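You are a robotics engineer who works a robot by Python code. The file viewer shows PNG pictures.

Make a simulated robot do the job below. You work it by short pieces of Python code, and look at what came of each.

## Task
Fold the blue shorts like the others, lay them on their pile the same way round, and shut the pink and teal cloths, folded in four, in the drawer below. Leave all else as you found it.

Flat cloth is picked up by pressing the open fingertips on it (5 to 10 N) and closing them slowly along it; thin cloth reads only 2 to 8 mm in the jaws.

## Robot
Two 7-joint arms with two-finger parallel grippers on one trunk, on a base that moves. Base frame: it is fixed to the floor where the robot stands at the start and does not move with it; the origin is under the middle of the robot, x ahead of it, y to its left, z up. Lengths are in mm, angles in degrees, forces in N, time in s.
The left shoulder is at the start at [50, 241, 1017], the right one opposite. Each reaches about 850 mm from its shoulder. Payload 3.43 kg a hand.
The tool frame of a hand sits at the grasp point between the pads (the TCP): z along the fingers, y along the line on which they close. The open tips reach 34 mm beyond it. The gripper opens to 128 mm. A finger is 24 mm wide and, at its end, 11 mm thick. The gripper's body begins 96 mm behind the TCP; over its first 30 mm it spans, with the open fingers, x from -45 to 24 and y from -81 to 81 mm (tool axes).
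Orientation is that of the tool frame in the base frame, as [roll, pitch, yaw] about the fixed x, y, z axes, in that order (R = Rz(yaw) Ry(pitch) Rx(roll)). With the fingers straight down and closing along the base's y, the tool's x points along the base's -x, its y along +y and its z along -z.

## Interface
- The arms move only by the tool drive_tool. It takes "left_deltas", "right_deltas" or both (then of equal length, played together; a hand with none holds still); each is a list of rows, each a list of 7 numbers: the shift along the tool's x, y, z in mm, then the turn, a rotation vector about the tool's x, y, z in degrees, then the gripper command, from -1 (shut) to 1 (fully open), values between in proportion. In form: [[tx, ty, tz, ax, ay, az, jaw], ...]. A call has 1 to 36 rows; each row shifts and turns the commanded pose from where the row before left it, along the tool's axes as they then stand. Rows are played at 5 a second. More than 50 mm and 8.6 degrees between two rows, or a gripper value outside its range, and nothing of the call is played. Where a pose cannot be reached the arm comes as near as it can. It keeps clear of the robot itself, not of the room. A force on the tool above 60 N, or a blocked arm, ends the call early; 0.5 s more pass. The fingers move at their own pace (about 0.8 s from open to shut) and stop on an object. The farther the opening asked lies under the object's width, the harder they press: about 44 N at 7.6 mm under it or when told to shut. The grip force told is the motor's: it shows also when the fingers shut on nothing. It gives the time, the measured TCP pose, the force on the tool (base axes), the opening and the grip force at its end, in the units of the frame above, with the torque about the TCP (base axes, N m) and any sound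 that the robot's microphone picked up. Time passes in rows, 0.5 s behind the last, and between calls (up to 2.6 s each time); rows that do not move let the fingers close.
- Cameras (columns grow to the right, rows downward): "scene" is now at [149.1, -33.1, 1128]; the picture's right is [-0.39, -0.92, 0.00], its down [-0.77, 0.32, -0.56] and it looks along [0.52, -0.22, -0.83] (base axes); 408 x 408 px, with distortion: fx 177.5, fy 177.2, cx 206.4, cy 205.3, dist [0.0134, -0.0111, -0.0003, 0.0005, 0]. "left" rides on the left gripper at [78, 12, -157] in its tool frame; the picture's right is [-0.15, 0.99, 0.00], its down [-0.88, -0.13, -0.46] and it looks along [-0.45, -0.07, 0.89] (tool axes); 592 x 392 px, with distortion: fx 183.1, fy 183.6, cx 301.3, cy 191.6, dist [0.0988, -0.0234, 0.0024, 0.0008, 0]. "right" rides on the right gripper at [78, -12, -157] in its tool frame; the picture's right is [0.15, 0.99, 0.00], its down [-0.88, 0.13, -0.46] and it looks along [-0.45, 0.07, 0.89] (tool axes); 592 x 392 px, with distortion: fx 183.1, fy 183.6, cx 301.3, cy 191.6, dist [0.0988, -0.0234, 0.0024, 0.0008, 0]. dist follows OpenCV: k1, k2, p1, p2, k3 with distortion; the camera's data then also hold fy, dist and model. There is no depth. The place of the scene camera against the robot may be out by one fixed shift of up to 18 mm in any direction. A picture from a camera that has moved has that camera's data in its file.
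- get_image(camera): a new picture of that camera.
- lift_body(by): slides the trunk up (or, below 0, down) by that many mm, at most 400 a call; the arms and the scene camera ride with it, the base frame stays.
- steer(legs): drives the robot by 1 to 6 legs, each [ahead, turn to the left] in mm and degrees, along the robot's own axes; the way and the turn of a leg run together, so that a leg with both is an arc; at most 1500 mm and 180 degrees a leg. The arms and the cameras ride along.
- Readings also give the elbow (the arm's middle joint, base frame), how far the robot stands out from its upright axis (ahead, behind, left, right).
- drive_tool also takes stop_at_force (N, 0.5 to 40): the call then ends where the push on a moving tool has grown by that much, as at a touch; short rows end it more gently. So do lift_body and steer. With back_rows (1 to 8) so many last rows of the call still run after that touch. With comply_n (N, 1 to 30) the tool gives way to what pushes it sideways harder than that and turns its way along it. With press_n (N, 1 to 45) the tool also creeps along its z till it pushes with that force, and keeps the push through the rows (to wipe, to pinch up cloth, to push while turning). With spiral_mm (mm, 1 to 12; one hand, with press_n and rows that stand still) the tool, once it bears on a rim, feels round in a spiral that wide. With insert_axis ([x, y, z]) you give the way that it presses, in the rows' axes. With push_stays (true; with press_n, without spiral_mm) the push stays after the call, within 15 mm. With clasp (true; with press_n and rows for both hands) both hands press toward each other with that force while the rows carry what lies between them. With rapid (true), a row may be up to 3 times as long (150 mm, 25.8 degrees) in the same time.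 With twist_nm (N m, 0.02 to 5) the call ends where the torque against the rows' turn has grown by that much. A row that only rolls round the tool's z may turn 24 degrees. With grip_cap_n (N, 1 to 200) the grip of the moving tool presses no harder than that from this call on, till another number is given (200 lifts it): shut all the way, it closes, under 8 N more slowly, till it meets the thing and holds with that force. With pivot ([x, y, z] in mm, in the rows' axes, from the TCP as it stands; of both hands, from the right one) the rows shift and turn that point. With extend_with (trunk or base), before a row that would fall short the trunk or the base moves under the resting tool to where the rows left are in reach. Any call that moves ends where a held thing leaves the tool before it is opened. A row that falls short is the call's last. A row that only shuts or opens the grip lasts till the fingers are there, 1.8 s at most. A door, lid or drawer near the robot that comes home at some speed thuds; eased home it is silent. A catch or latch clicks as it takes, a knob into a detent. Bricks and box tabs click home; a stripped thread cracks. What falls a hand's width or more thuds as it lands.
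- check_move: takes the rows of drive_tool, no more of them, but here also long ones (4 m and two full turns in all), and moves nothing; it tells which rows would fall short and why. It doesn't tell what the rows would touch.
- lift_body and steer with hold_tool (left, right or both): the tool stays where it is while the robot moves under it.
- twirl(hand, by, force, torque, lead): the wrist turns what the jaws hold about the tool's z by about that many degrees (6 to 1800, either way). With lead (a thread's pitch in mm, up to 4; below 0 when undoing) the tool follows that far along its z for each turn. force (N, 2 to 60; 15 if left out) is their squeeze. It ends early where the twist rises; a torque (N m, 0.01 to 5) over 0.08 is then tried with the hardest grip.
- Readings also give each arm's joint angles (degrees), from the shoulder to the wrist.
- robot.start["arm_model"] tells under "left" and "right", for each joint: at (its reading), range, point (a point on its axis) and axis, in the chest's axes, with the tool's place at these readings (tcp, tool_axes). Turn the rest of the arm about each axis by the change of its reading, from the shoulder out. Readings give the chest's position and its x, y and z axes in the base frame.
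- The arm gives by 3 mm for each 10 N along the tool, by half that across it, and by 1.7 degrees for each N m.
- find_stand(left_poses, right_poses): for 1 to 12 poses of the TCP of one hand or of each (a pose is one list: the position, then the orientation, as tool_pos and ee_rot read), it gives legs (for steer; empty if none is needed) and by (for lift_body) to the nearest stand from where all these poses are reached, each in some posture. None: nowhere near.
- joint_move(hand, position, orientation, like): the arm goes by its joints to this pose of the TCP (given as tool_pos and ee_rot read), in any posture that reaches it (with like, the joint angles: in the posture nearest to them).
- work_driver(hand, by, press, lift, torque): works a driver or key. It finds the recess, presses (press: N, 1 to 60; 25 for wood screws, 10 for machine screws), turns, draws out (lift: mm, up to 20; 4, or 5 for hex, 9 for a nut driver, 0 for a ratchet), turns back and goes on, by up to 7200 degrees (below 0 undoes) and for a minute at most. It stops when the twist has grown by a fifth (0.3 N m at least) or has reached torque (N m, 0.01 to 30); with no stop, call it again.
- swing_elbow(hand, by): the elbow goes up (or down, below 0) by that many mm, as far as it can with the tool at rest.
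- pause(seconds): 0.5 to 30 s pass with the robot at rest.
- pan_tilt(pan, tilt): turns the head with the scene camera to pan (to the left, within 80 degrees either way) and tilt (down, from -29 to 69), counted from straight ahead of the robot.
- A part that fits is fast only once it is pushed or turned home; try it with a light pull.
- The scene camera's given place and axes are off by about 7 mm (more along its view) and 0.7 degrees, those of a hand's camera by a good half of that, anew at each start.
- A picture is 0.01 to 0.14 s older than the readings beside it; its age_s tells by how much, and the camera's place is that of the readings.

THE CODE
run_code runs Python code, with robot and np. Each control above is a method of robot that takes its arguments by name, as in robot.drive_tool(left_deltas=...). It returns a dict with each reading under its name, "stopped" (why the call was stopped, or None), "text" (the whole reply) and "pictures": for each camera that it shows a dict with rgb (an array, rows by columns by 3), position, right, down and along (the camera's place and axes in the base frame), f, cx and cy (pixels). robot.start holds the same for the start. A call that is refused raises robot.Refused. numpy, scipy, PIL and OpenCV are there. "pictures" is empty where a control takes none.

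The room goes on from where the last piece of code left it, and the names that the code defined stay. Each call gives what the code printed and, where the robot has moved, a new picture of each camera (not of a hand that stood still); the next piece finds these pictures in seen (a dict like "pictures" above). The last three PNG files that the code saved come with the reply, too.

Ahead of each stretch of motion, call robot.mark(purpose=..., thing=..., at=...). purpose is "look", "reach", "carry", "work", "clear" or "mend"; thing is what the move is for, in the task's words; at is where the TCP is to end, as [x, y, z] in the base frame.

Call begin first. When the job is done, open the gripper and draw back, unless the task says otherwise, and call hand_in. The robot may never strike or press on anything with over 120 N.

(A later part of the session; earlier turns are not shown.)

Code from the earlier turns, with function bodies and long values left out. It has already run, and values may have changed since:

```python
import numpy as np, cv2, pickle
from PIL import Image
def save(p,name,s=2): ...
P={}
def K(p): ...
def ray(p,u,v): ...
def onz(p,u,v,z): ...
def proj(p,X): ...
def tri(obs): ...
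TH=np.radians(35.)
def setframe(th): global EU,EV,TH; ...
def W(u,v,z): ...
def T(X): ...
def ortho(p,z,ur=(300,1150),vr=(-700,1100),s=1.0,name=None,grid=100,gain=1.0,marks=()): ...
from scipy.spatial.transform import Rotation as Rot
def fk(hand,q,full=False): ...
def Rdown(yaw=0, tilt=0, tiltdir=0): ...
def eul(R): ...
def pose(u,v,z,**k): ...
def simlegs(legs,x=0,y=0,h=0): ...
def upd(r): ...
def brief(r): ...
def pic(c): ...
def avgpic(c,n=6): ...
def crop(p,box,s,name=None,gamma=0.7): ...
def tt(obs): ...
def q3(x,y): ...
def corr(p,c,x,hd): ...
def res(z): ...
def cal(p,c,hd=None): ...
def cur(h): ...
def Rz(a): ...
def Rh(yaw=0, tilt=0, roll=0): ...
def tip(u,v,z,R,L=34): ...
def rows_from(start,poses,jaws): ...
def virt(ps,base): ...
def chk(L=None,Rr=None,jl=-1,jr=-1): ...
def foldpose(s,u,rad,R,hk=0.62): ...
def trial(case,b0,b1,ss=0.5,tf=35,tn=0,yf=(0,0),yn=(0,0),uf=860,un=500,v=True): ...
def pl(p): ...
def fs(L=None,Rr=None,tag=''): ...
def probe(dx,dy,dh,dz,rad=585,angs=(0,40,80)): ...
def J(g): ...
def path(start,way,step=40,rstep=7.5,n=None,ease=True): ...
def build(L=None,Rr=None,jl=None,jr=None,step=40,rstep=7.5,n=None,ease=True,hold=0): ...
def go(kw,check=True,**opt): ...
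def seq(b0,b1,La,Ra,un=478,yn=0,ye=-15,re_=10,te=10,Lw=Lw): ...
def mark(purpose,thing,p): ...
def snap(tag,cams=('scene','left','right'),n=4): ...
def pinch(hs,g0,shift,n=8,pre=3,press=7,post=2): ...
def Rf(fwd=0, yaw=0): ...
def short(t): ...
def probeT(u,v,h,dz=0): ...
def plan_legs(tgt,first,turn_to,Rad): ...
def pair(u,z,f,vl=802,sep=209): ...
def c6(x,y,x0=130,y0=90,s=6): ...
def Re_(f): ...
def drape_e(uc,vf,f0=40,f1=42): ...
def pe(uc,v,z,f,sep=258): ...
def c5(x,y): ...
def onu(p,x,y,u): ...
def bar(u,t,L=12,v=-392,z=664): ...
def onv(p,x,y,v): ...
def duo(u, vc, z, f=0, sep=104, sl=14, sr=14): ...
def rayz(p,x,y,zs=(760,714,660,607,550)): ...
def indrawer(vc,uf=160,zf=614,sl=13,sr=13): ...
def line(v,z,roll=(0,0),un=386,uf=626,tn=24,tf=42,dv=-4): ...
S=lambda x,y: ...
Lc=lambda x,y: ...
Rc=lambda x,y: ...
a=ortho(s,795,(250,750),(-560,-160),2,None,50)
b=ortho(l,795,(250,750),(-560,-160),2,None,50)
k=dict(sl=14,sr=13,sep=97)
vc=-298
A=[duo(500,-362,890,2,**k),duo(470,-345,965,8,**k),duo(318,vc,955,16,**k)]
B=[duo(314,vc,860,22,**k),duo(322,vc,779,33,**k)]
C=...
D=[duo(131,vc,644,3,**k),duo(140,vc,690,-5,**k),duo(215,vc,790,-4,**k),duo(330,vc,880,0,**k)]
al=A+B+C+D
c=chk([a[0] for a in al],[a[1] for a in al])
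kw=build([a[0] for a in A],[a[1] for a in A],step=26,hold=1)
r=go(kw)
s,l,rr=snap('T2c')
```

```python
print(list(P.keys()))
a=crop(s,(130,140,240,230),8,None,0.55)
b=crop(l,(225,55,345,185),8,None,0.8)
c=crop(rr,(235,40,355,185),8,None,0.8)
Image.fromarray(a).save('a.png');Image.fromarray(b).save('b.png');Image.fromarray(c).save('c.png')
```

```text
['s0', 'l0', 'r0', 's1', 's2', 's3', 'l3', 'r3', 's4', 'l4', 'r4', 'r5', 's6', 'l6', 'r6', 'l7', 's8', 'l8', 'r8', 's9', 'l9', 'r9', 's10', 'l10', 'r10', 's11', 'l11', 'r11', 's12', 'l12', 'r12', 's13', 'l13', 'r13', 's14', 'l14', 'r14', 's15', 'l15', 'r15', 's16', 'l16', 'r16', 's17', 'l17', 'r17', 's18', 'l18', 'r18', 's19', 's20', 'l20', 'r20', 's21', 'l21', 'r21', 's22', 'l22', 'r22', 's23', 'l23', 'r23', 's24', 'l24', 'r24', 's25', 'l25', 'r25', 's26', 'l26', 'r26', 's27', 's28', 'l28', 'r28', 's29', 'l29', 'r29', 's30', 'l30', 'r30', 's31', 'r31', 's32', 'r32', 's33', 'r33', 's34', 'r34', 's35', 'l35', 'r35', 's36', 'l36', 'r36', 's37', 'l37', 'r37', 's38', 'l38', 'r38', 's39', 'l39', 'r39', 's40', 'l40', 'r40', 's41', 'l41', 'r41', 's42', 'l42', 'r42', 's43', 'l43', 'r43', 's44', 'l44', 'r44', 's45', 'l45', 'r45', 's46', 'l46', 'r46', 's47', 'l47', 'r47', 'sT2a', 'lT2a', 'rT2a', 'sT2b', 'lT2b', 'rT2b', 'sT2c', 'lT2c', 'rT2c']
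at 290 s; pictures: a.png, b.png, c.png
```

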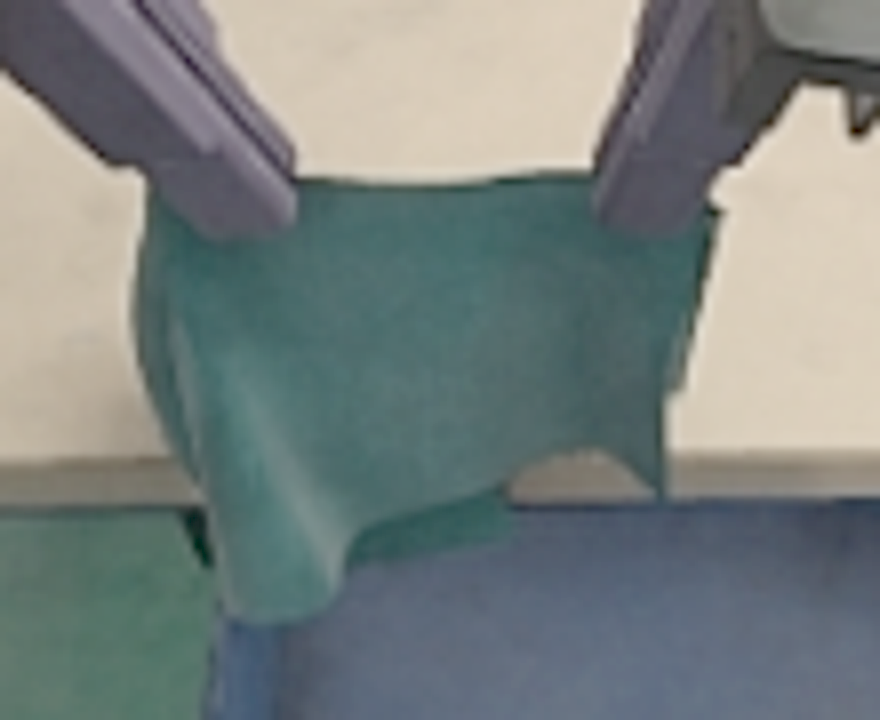

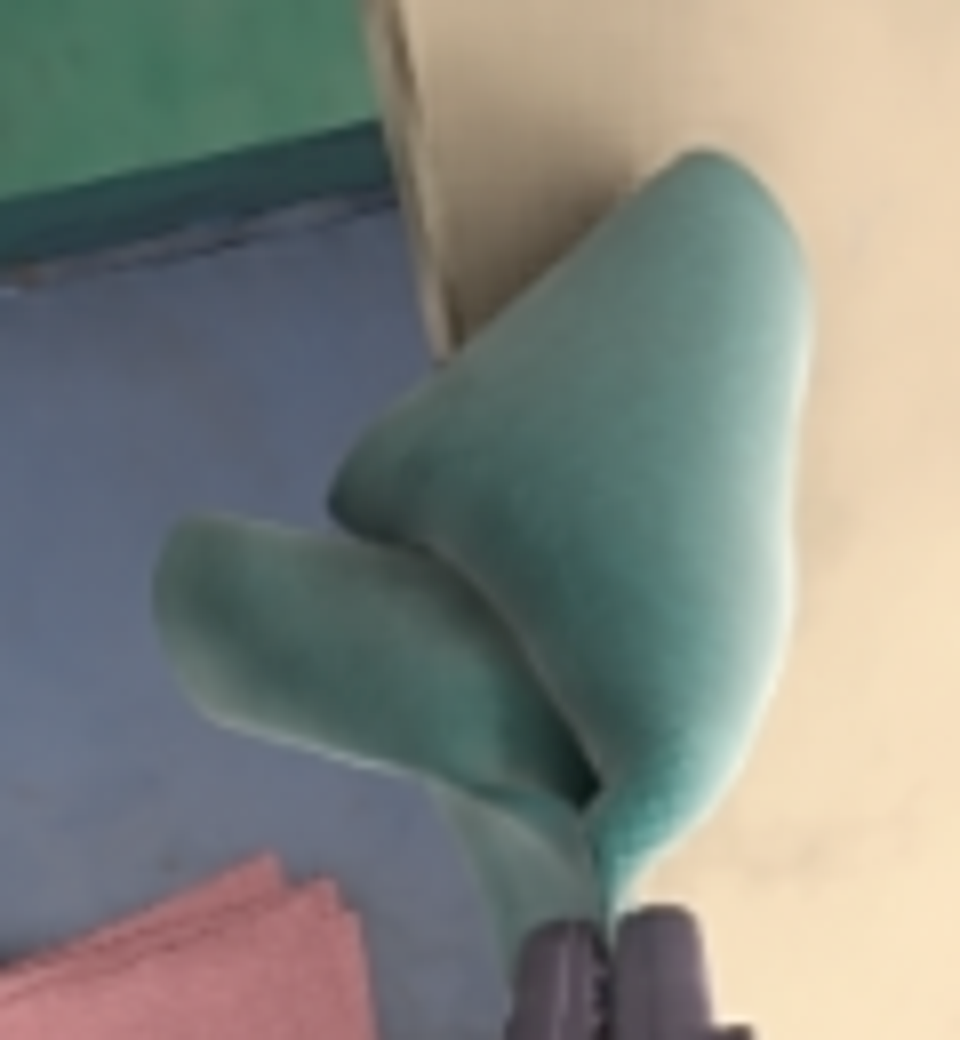

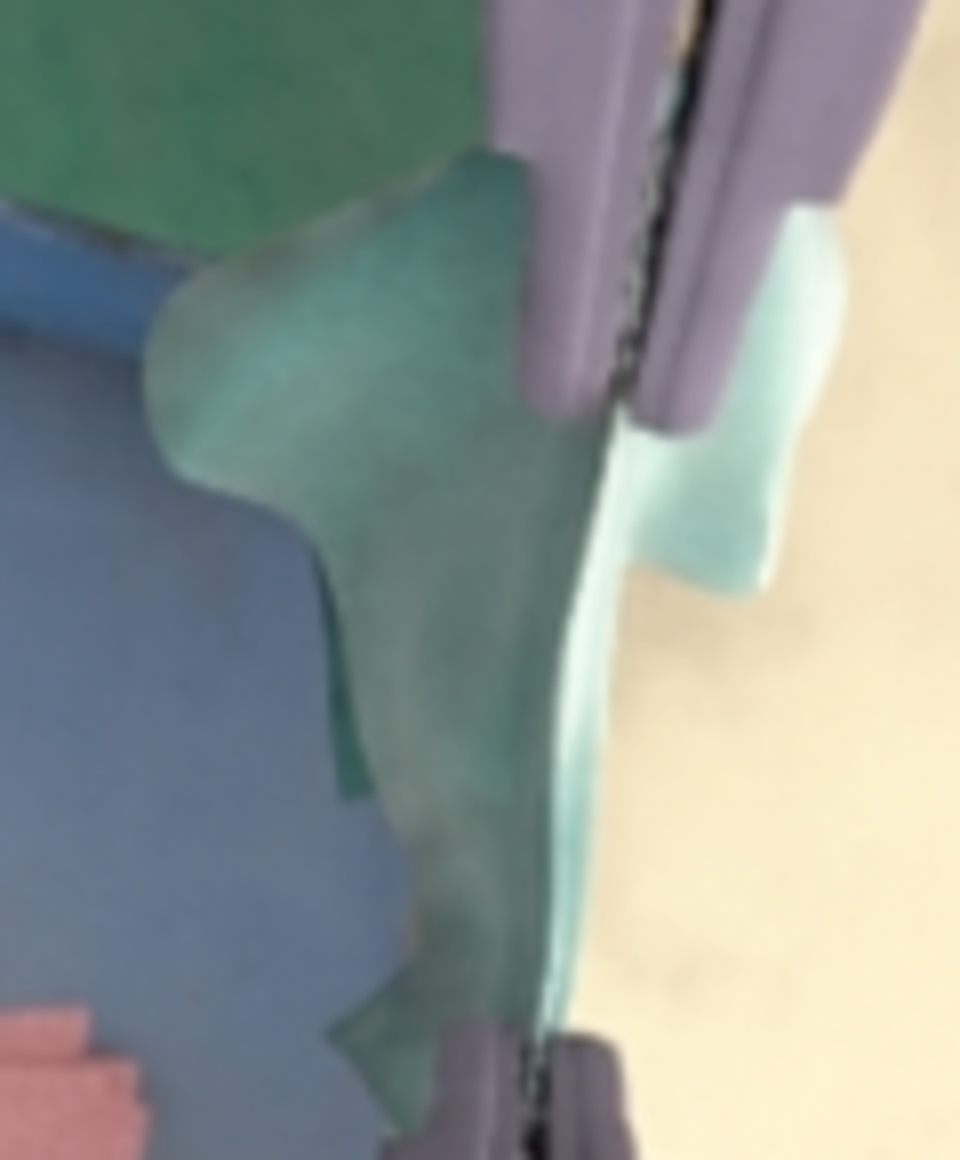

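```python
rows=[]
for t in ['35','36','37','38','39','40','41']:
    ims=[cv2.resize(P['s'+t]['rgb'],(392,392)),P['l'+t]['rgb'],P['r'+t]['rgb']]
    im=np.hstack(ims).copy();cv2.putText(im,t,(5,30),0,1,(255,255,0),2);rows.append(im)
Image.fromarray(np.vstack(rows[:4])).save('a.png');Image.fromarray(np.vstack(rows[4:])).save('b.png')
```

```text
at 290 s; pictures: a.png, b.png
```

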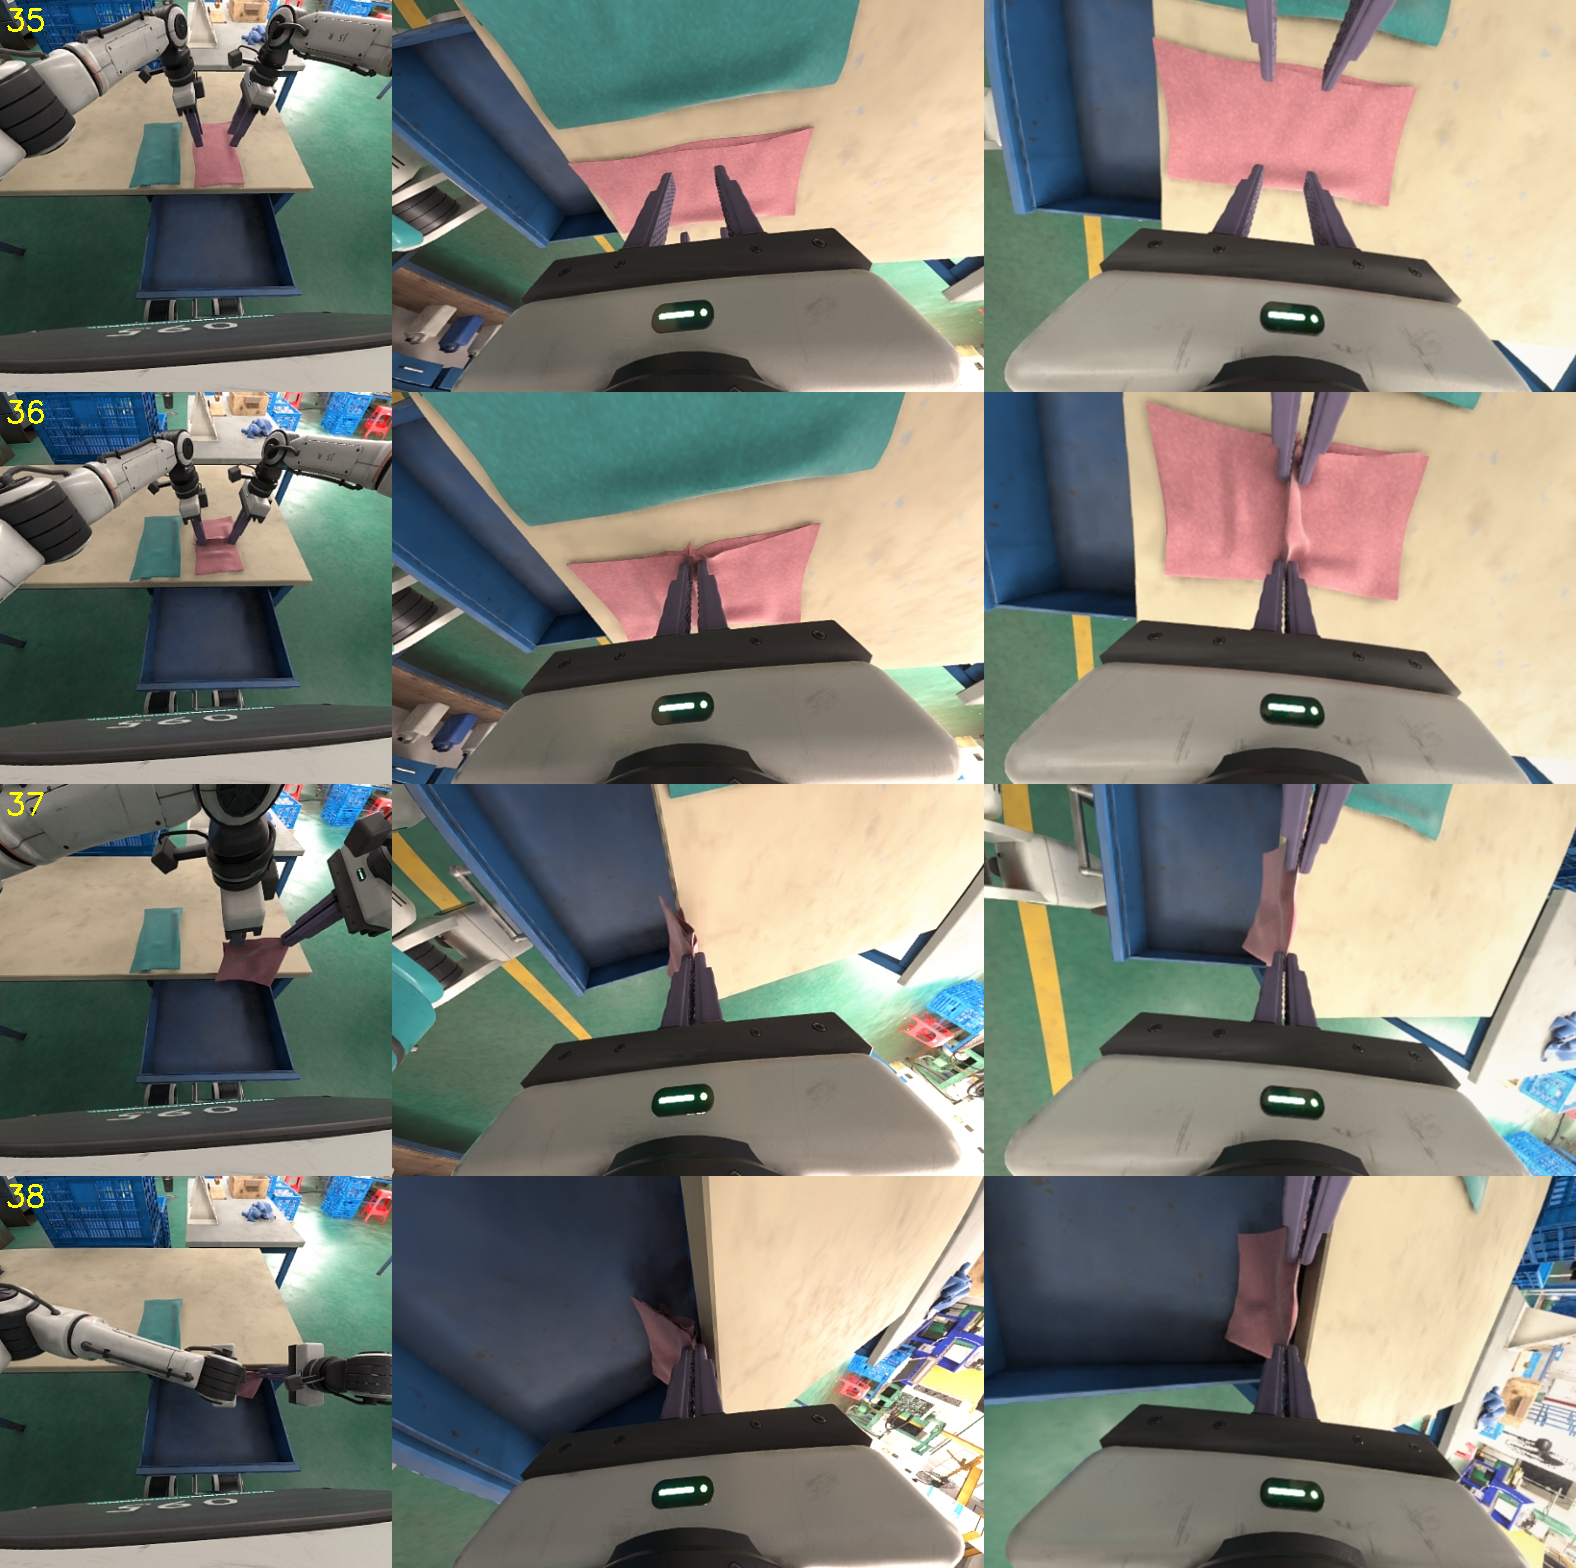

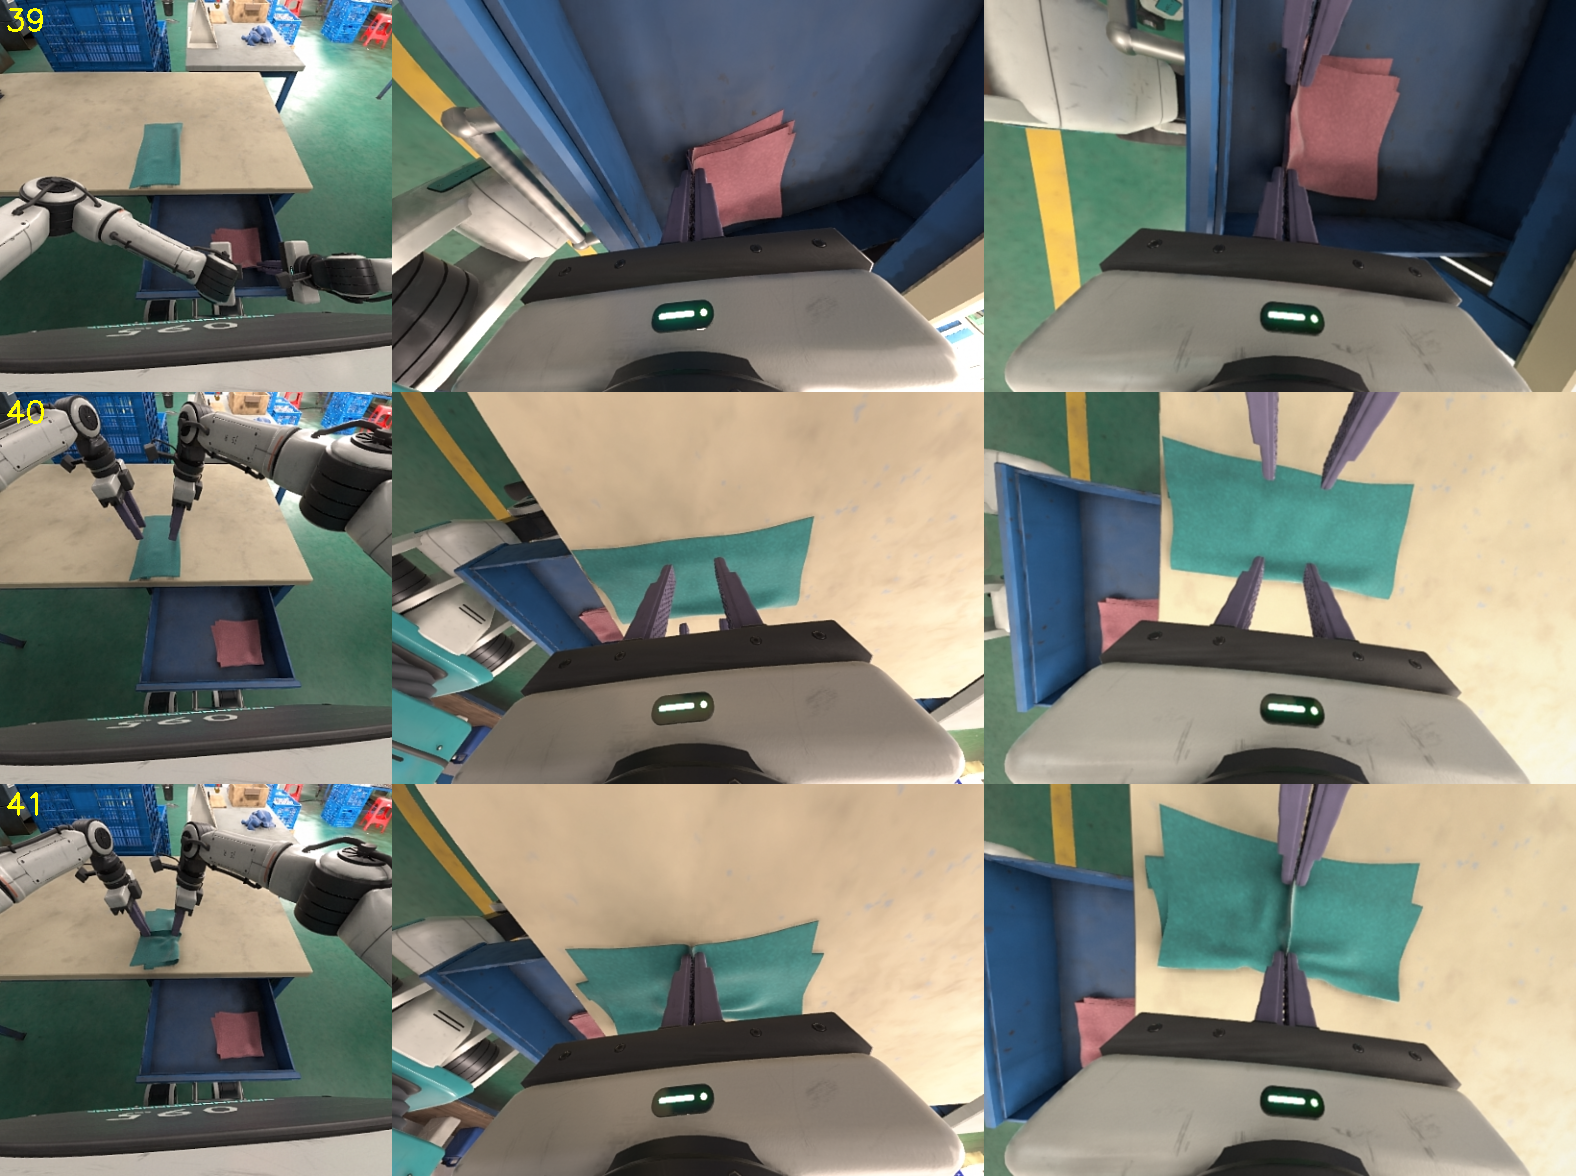

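```python
S=lambda x,y:(s,*c6(x,y,130,140,8));Lc=lambda x,y:(l,*c6(x,y,225,55,8));Rc=lambda x,y:(rr,*c6(x,y,235,40,8))
print('inner corner',tt([S(510,535),Rc(345,800)]))
print('outer near right corner',tt([S(658,497),Rc(330,1035)]))
print('near bulge',tt([S(280,620),Rc(150,380),Lc(160,600)]))
print('far bulge',tt([Rc(760,590),Lc(800,260)]))
print('far bulge2',tt([Rc(800,210),Lc(700,150)]))
print('notch',tt([S(355,535),Rc(305,530)]))
for nm,p in(('s',s),('l',l),('r',rr)): print(nm,T(p['position']).round(0))
```

```text
inner corner (array([ 317.3, -309.1,  785.7]), [[1.0, -0.1], [-0.0, -1.5]])
outer near right corner (array([ 313.4, -359.8,  815.3]), [[1.1, -0.3], [-0.2, -1.7]])
near bulge (array([ 270.9, -236.1,  804.4]), [[0.6, 1.1], [1.7, -2.4], [0.6, 1.5]])
far bulge (array([ 459.7, -231.9,  685.4]), [[0.3, 0.1], [-0.4, 0.0]])
far bulge2 (array([ 395.3, -181.6,  806.4]), [[-1.8, -0.5], [2.1, -0.0]])
notch (array([ 299.1, -260.1,  815.6]), [[0.8, 0.0], [0.1, -1.4]])
s [  55. -331. 1208.]
l [ 284. -128. 1114.]
r [ 253. -314. 1143.]
at 290 s; pictures: none, as the robot has not moved
```

```python
RT=Rz(np.degrees(TH))
def duo2(u,v,z,f=0,al=0,yaw=0,sep=97,sl=14,sr=13,fl=None,fr=None):
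    # left tip at (u,v,z); grip line rolled by al (left up), yawed by yaw
    M=(Rot.from_euler('z',yaw,degrees=True)*Rot.from_euler('x',al,degrees=True)).as_matrix()
    q=np.array([u,v,z])+M@np.array([0,-sep,0])
    Rl=RT@M@Rot.from_euler('y',-(f if fl is None else fl),degrees=True).as_matrix()@RT.T
    Rr_=RT@M@Rot.from_euler('y',-(f if fr is None else fr),degrees=True).as_matrix()@RT.T
    return tip(u,v,z,Rl@Rh(-90,sl)),tip(*q,Rr_@Rh(-90,-sr))
for (u,v,z) in [(300,-265,1000),(300,-265,930),(280,-280,850)]:
  for f,al,yaw in [(10,45,0),(10,45,-20),(5,45,-45),(0,45,-45),(10,55,-20),(0,55,-45)]:
    w=duo2(u,v,z,f,al,yaw)
    c=chk([w[0]],[w[1]]);print((u,v,z),f,al,yaw,short(c['text']))
# far lobe: where the left camera's ray meets the table, and distance from the left tip
for z in (795,810,825):
    X=T(onz(*Lc(700,150),z));print(X.round(0),np.linalg.norm(X-[318,-249.5,955]).round(0))
```

```text
(300, -265, 1000) 10 45 0 every row is in reach
(300, -265, 1000) 10 45 -20 [('right', '1 ', 'joint 4 at its end (1 is at the shoulder)', '9.0')]
(300, -265, 1000) 5 45 -45 [('right', '1 ', 'joint 4 at its end (1 is at the shoulder)', '37.0')]
(300, -265, 1000) 0 45 -45 [('right', '1 ', 'joint 4 at its end (1 is at the shoulder)', '33.0')]
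(300, -265, 1000) 10 55 -20 every row is in reach
(300, -265, 1000) 0 55 -45 [('right', '1 ', 'joint 4 at its end (1 is at the shoulder)', '39.0')]
(300, -265, 930) 10 45 0 every row is in reach
(300, -265, 930) 10 45 -20 every row is in reach
(300, -265, 930) 5 45 -45 [('left', '1 ', 'the arm would meet the other arm', '4.0'), ('right', '1 ', 'joint 4 at its end (1 is at the shoulder)', '53.0')]
(300, -265, 930) 0 45 -45 [('left', '1 ', 'the arm would meet the other arm', '3.0'), ('right', '1 ', 'joint 4 at its end (1 is at the shoulder)', '47.0')]
(300, -265, 930) 10 55 -20 every row is in reach
(300, -265, 930) 0 55 -45 [('left', '1 ', 'the arm would meet the other arm', '6.0'), ('right', '1 ', 'joint 4 at its end (1 is at the shoulder)', '53.0')]
(280, -280, 850) 10 45 0 every row is in reach
(280, -280, 850) 10 45 -20 every row is in reach
(280, -280, 850) 5 45 -45 [('left', '1 ', 'the arm would meet the other arm', '24.0'), ('right', '1 ', 'joint 4 at its end (1 is at the shoulder)', '90.0')]
(280, -280, 850) 0 45 -45 [('left', '1 ', 'the arm would meet the other arm', '17.0'), ('right', '1 ', 'joint 4 at its end (1 is at the shoulder)', '79.0')]
(280, -280, 850) 10 55 -20 every row is in reach
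(280, -280, 850) 0 55 -45 every row is in reach
[ 396. -183.  795.] 190.0
[ 391. -180.  810.] 176.0
[ 386. -178.  825.] 163.0
at 290 s; pictures: scene
```

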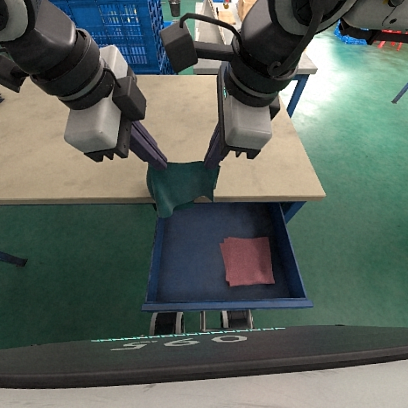

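```python
w1=duo2(306,-252,988,13,24,0);w2=duo2(298,-258,1008,10,48,0)
mark('mend','teal cloth',w2[0])
r=go(build([w1[0],w2[0]],[w1[1],w2[1]],step=20,rstep=5.5,hold=2))
s,l,rr=snap('T2d')
save(s,'s.png',2)
Image.fromarray(np.vstack([crop(l,(120,20,480,300),3),crop(rr,(120,20,480,300),3)])).save('h.png')
```

```text
t=293.3 stop=None
 left T=[ 291.9 -277.1 1035.1] F=[-1.  -3.3 -0.7] gap=2.0 gf=44.2 q=[129.4, -5.4, -109.7, 89.2, 115.3, -103.3, -15.7]
 right T=[ 292.4 -352.3  952.4] F=[-3.  -2.2  0. ] gap=2.4 gf=44.6 q=[73.6, 61.6, -82.8, 127.7, -80.0, 29.3, -31.3]
 base [-106. -326.] hd 2.0 chest z 1118
  >left joints allow a turn about the tool's z of: [160.0, -140.0]
  >right joints allow a turn about the tool's z of: [320.0, -140.0]
at 294 s; pictures: scene, right, left, s.png, h.png
```

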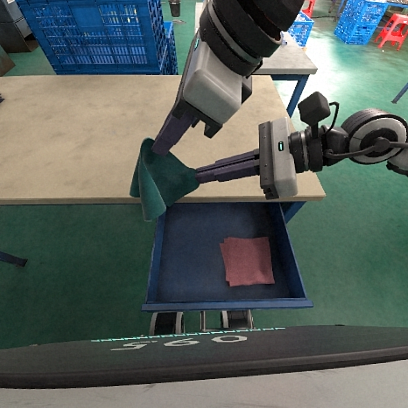

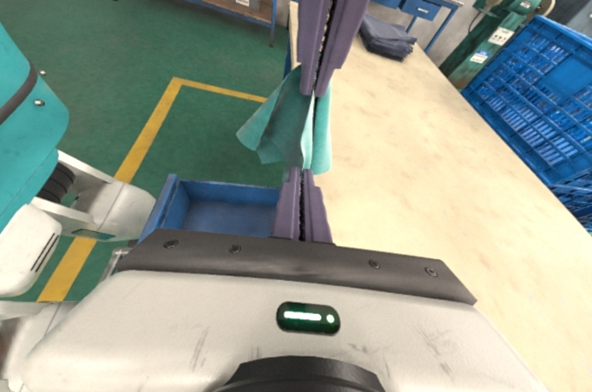

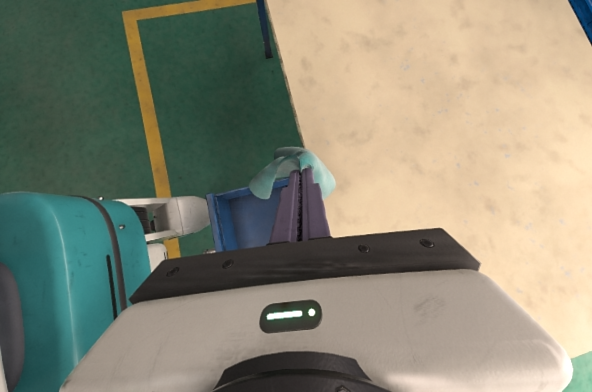

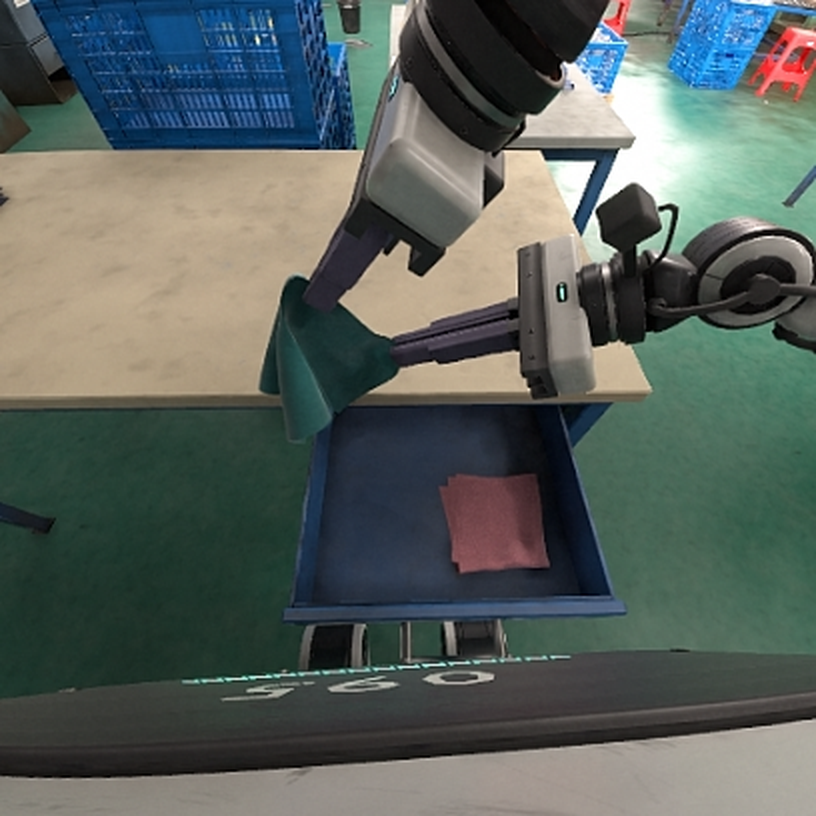

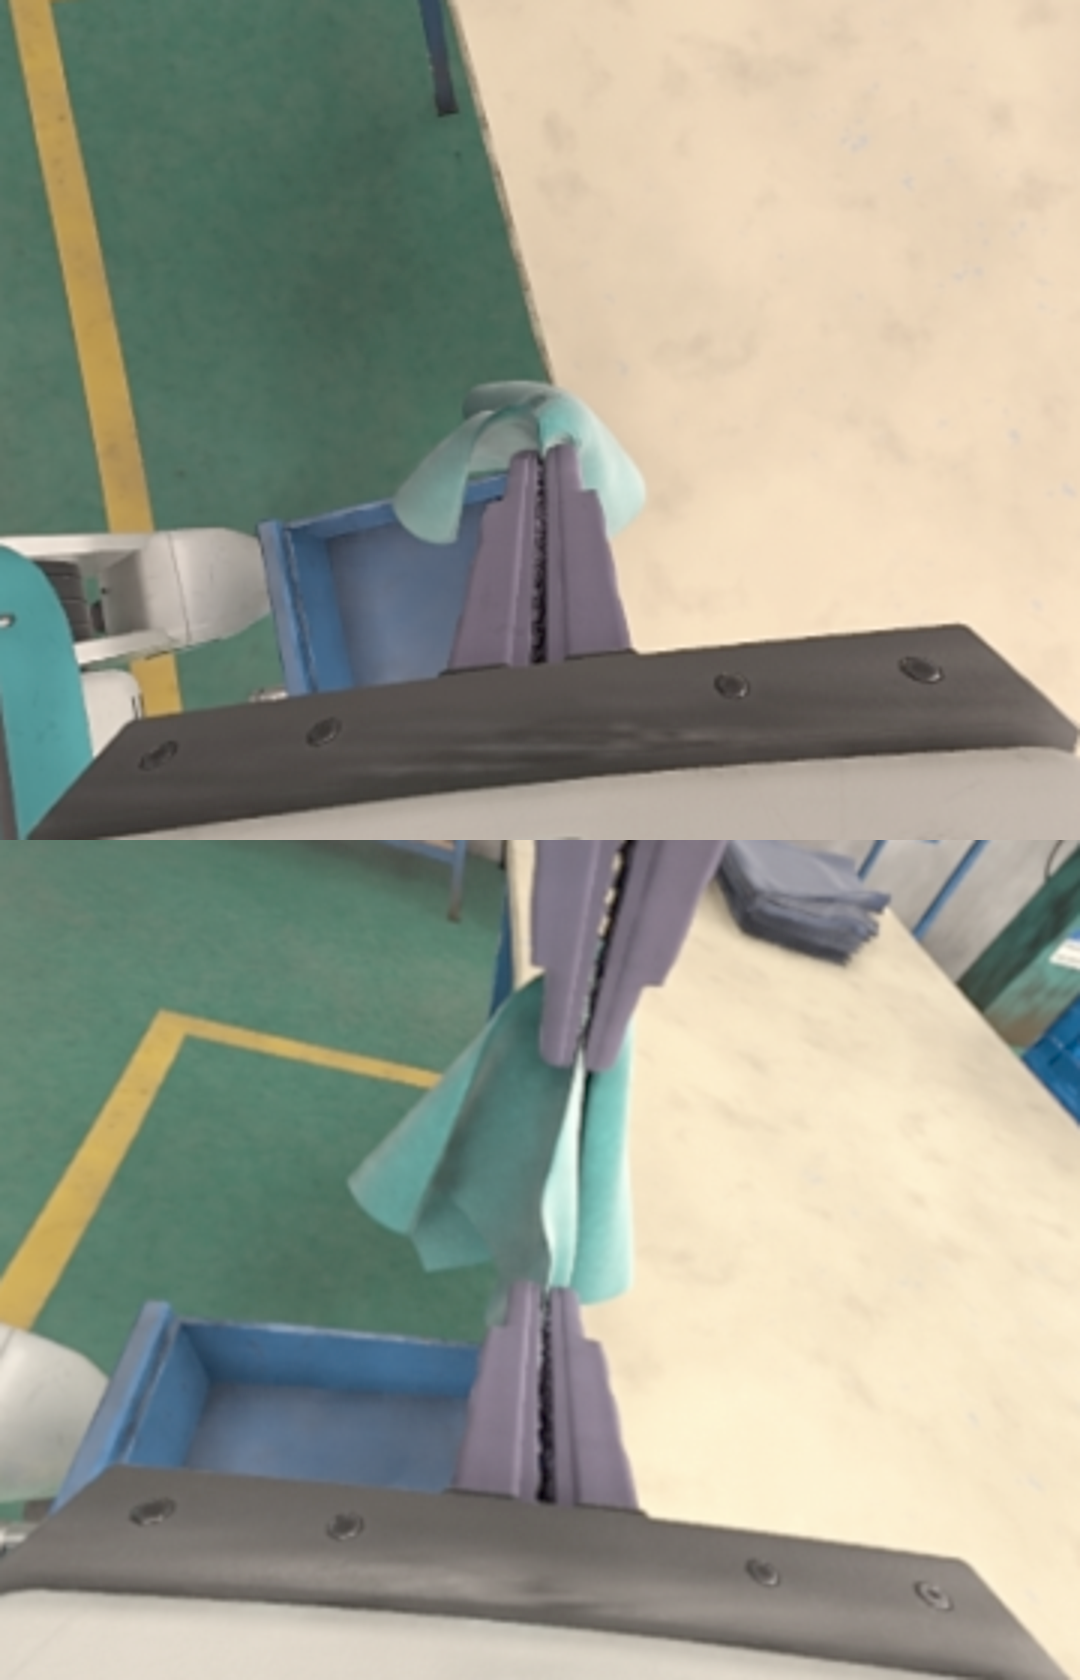

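```python
s,l,rr=snap('T2e',n=8)
crop(s,(120,125,220,230),10,'a.png',0.5);crop(l,(240,135,345,215),10,'b.png',1.0);crop(rr,(225,55,345,195),8,'c.png',1.0)
for nm,p in(('s',s),('l',l),('r',rr)): print(nm,T(p['position']).round(0))
```

```text
s [  55. -331. 1208.]
l [ 279. -301. 1209.]
r [ 250. -448. 1093.]
at 295 s; pictures: a.png, b.png, c.png
```

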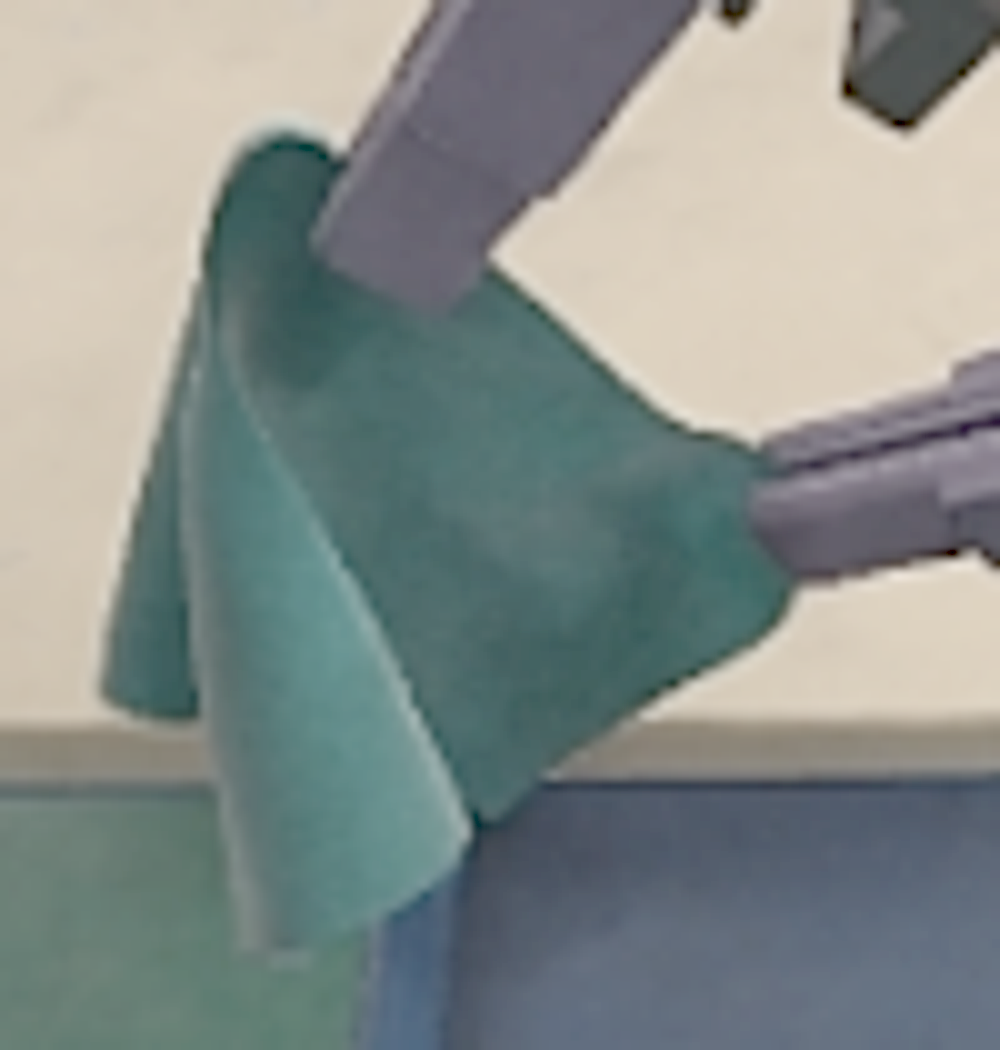

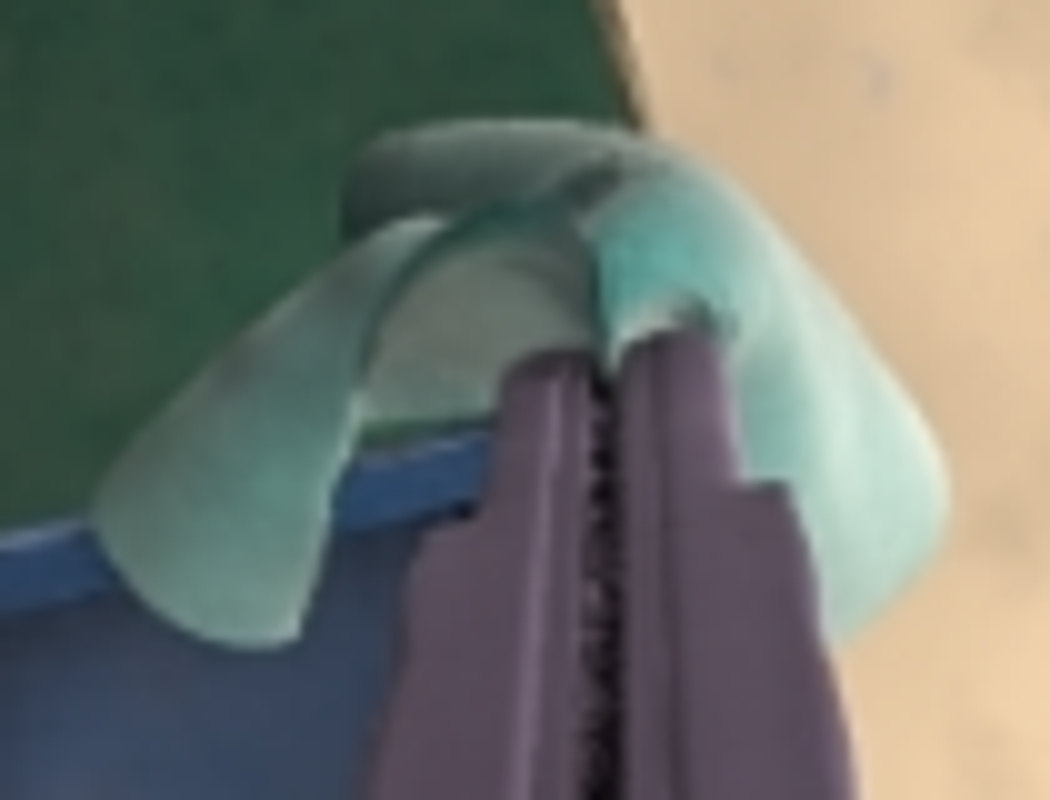

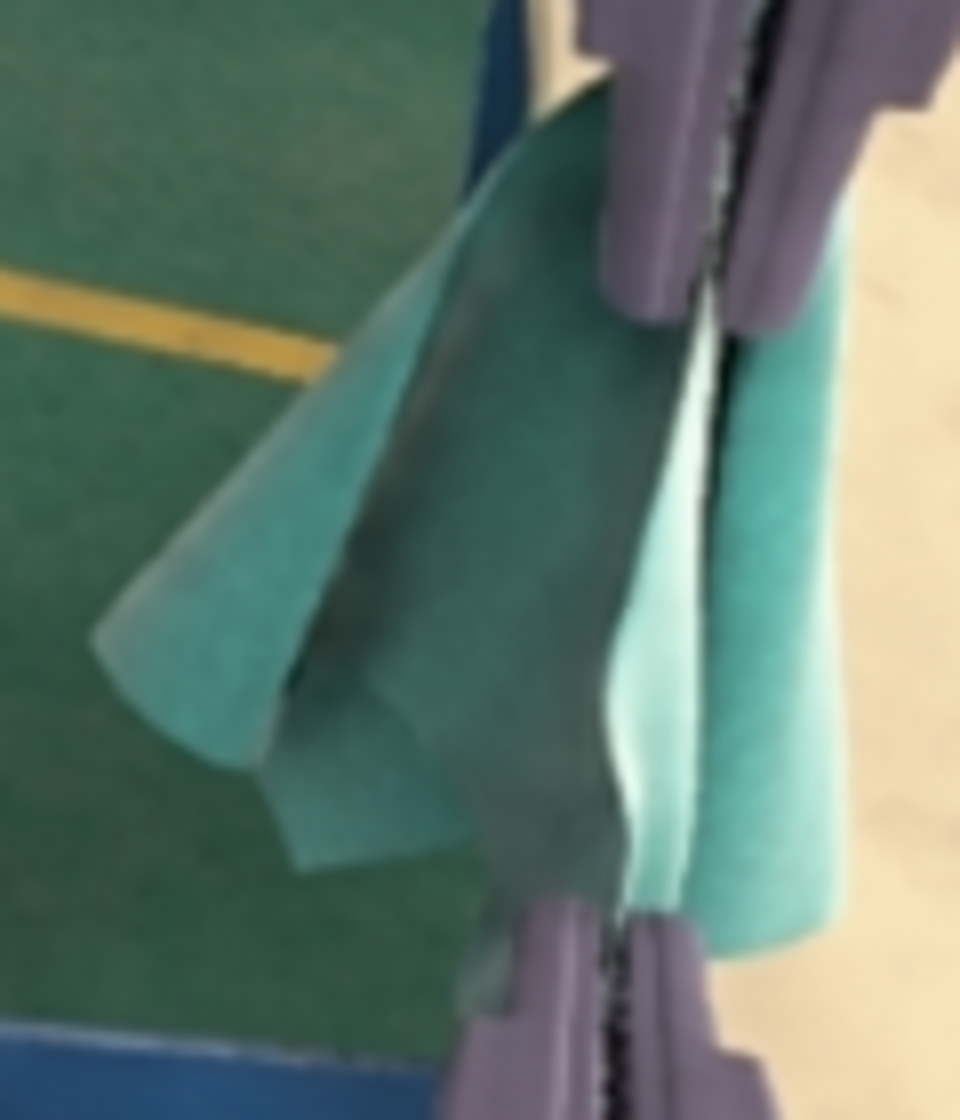

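```python
def duo3(u,v,z,f=0,yaw=0,sep=97,sl=14,sr=13,lean=0):
    # centre of the pair at (u,v,z); grip line yawed; lean: whole pair's fingers tilted toward +u
    M=Rot.from_euler('z',yaw,degrees=True).as_matrix();c=np.array([u,v,z]);d=M@np.array([0,sep/2,0])
    Rt=RT@Rot.from_euler('y',-lean,degrees=True).as_matrix()@M@Rot.from_euler('y',-f,degrees=True).as_matrix()@RT.T
    return tip(*(c+d),Rt@Rh(-90,sl)),tip(*(c-d),Rt@Rh(-90,-sr))
for yaw in (-90,-60,-45,45,60,90):
  for (u,v) in [(450,-330),(500,-330),(500,-420),(500,-240)]:
    ws=[duo3(480,-330,950,0,0),duo3(u,v,900,0,yaw/2),duo3(u,v,807,0,yaw)]
    c=chk([w[0] for w in ws],[w[1] for w in ws]);print(yaw,(u,v),short(c['text']))
```

```text
-90 (450, -330) [('left', '2, 3 ', 'joint 4 at its end (1 is at the shoulder)', '6.0')]
-90 (500, -330) [('left', '2, 3 ', 'the arm is stretched', '44.0')]
-90 (500, -420) [('left', '2, 3 ', 'the arm is stretched', '84.0')]
-90 (500, -240) [('left', '2, 3 ', 'the arm is stretched', '48.0')]
-60 (450, -330) [('left', '3 ', 'the arm is stretched', '55.0')]
-60 (500, -330) [('left', '2, 3 ', 'the arm is stretched', '26.0')]
-60 (500, -420) [('left', '2, 3 ', 'joint 4 at its end (1 is at the shoulder)', '62.0')]
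-60 (500, -240) [('left', '2, 3 ', 'joint 4 at its end (1 is at the shoulder)', '19.0')]
-45 (450, -330) [('left', '3 ', 'the arm is stretched', '11.0')]
-45 (500, -330) [('left', '2, 3 ', 'the arm is stretched', '14.0')]
-45 (500, -420) [('left', '2, 3 ', 'the arm is stretched', '50.0')]
-45 (500, -240) [('left', '3 ', 'the arm is stretched', '89.0')]
45 (450, -330) every row is in reach
45 (500, -330) [('right', '3 ', 'the arm is stretched', '81.0')]
45 (500, -420) [('right', '3 ', 'joint 4 at its end (1 is at the shoulder)', '43.0')]
45 (500, -240) [('right', '2, 3 ', 'the arm is stretched', '28.0')]
60 (450, -330) [('right', '3 ', 'joint 4 at its end (1 is at the shoulder)', '19.0')]
60 (500, -330) [('right', '2, 3 ', 'the arm is stretched', '9.0')]
60 (500, -420) [('right', '3 ', 'the arm is stretched', '84.0')]
60 (500, -240) [('right', '2, 3 ', 'the arm is stretched', '43.0')]
90 (450, -330) [('right', '3 ', 'joint 4 at its end (1 is at the shoulder)', '78.0')]
90 (500, -330) [('right', '2, 3 ', 'the arm is stretched', '30.0')]
90 (500, -420) [('right', '2, 3 ', 'the arm is stretched', '25.0')]
90 (500, -240) [('right', '2, 3 ', 'the arm is stretched', '65.0')]
at 295 s; pictures: scene
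```

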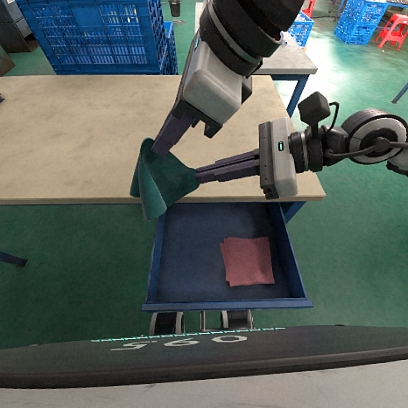

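```python
w1=duo2(300,-256,1008,12,22,0);w2=duo2(300,-254,1008,14,-2,0)
kw1=build([w1[0],w2[0]],[w1[1],w2[1]],step=25,rstep=7)
Lw=[tip(305,-225,1035,Rh(-90,18,14)),tip(340,-170,1000,Rh(-90,18,10)),tip(380,-160,940,Rh(-90,16,5))]
Rw=[w2[1],tip(305,-352,1005,Rh(-60,0,14)),tip(318,-352,995,Rh(0,22))]
n=15
pl=path(w2[0],Lw,n=n);pr=path(w2[1],Rw[1:],n=n-3);pr=[w2[1]]*3+pr
kw={'left_deltas':list(kw1['left_deltas'])+rows_from(w2[0],[w2[0]]*2+pl,J(36)),'right_deltas':list(kw1['right_deltas'])+rows_from(w2[1],[w2[1]]*2+pr,-1)}
kw['left_deltas'][len(kw1['left_deltas'])-1][6]=J(36)
for h in kw:
    a=np.array(kw[h]);print(h,len(a),np.linalg.norm(a[:,:3],axis=1).max().round(1),np.linalg.norm(a[:,3:6],axis=1).max().round(1))
print(short(robot.check_move(**kw)['text']))
for t in (35,45,55):
    c=chk([w2[0],Lw[-1],Lw[-1],Lw[-1]],[w2[1],Rw[-1],tip(480,-352,900,Rh(0,30)),tip(705,-352,815,Rh(0,t))]);print(t,short(c['text']))
```

```text
left_deltas 27 16.8 5.9
right_deltas 27 11.2 8.9
every row is in reach
35 [('right', '4 ', 'the arm is stretched', '35.0')]
45 every row is in reach
55 every row is in reach
at 295 s; pictures: scene
```

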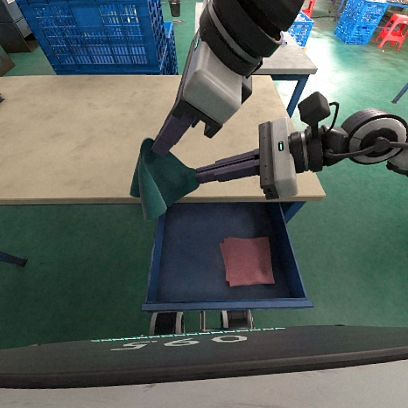

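```python
n=16
pl=path(w2[0],Lw,n=n);pr=[w2[1]]*3+path(w2[1],Rw[1:],n=n-3)
kw={'left_deltas':list(kw1['left_deltas'])+rows_from(w2[0],[w2[0]]*2+pl,J(36)),'right_deltas':list(kw1['right_deltas'])+rows_from(w2[1],[w2[1]]*2+pr,-1)}
kw['left_deltas'][len(kw1['left_deltas'])-1][6]=J(36)
mark('mend','teal cloth',Rw[-1])
r=go(kw)
s,l,rr=snap('T3a')
save(s,'s.png',2)
Image.fromarray(np.vstack([crop(l,(120,20,480,300),3),crop(rr,(120,20,480,300),3)])).save('h.png')
```

```text
t=301.1 stop=None
 left T=[ 376.8 -151.4  971.9] F=[ 0.1  0.7 -0.2] gap=36.0 gf=0.0 q=[112.4, 45.4, -105.4, 98.9, 112.1, -73.2, -40.7]
 right T=[ 305.6 -351.8 1026.6] F=[-1.9  0.2  0.7] gap=2.4 gf=43.6 q=[111.8, 21.2, -86.5, 114.3, -88.8, 93.7, -85.3]
 base [-106. -326.] hd 2.0 chest z 1117
  >left joints allow a turn about the tool's z of: [130.0, -230.0]
  >right joints allow a turn about the tool's z of: [260.0, -80.0]
at 302 s; pictures: scene, right, left, s.png, h.png
```

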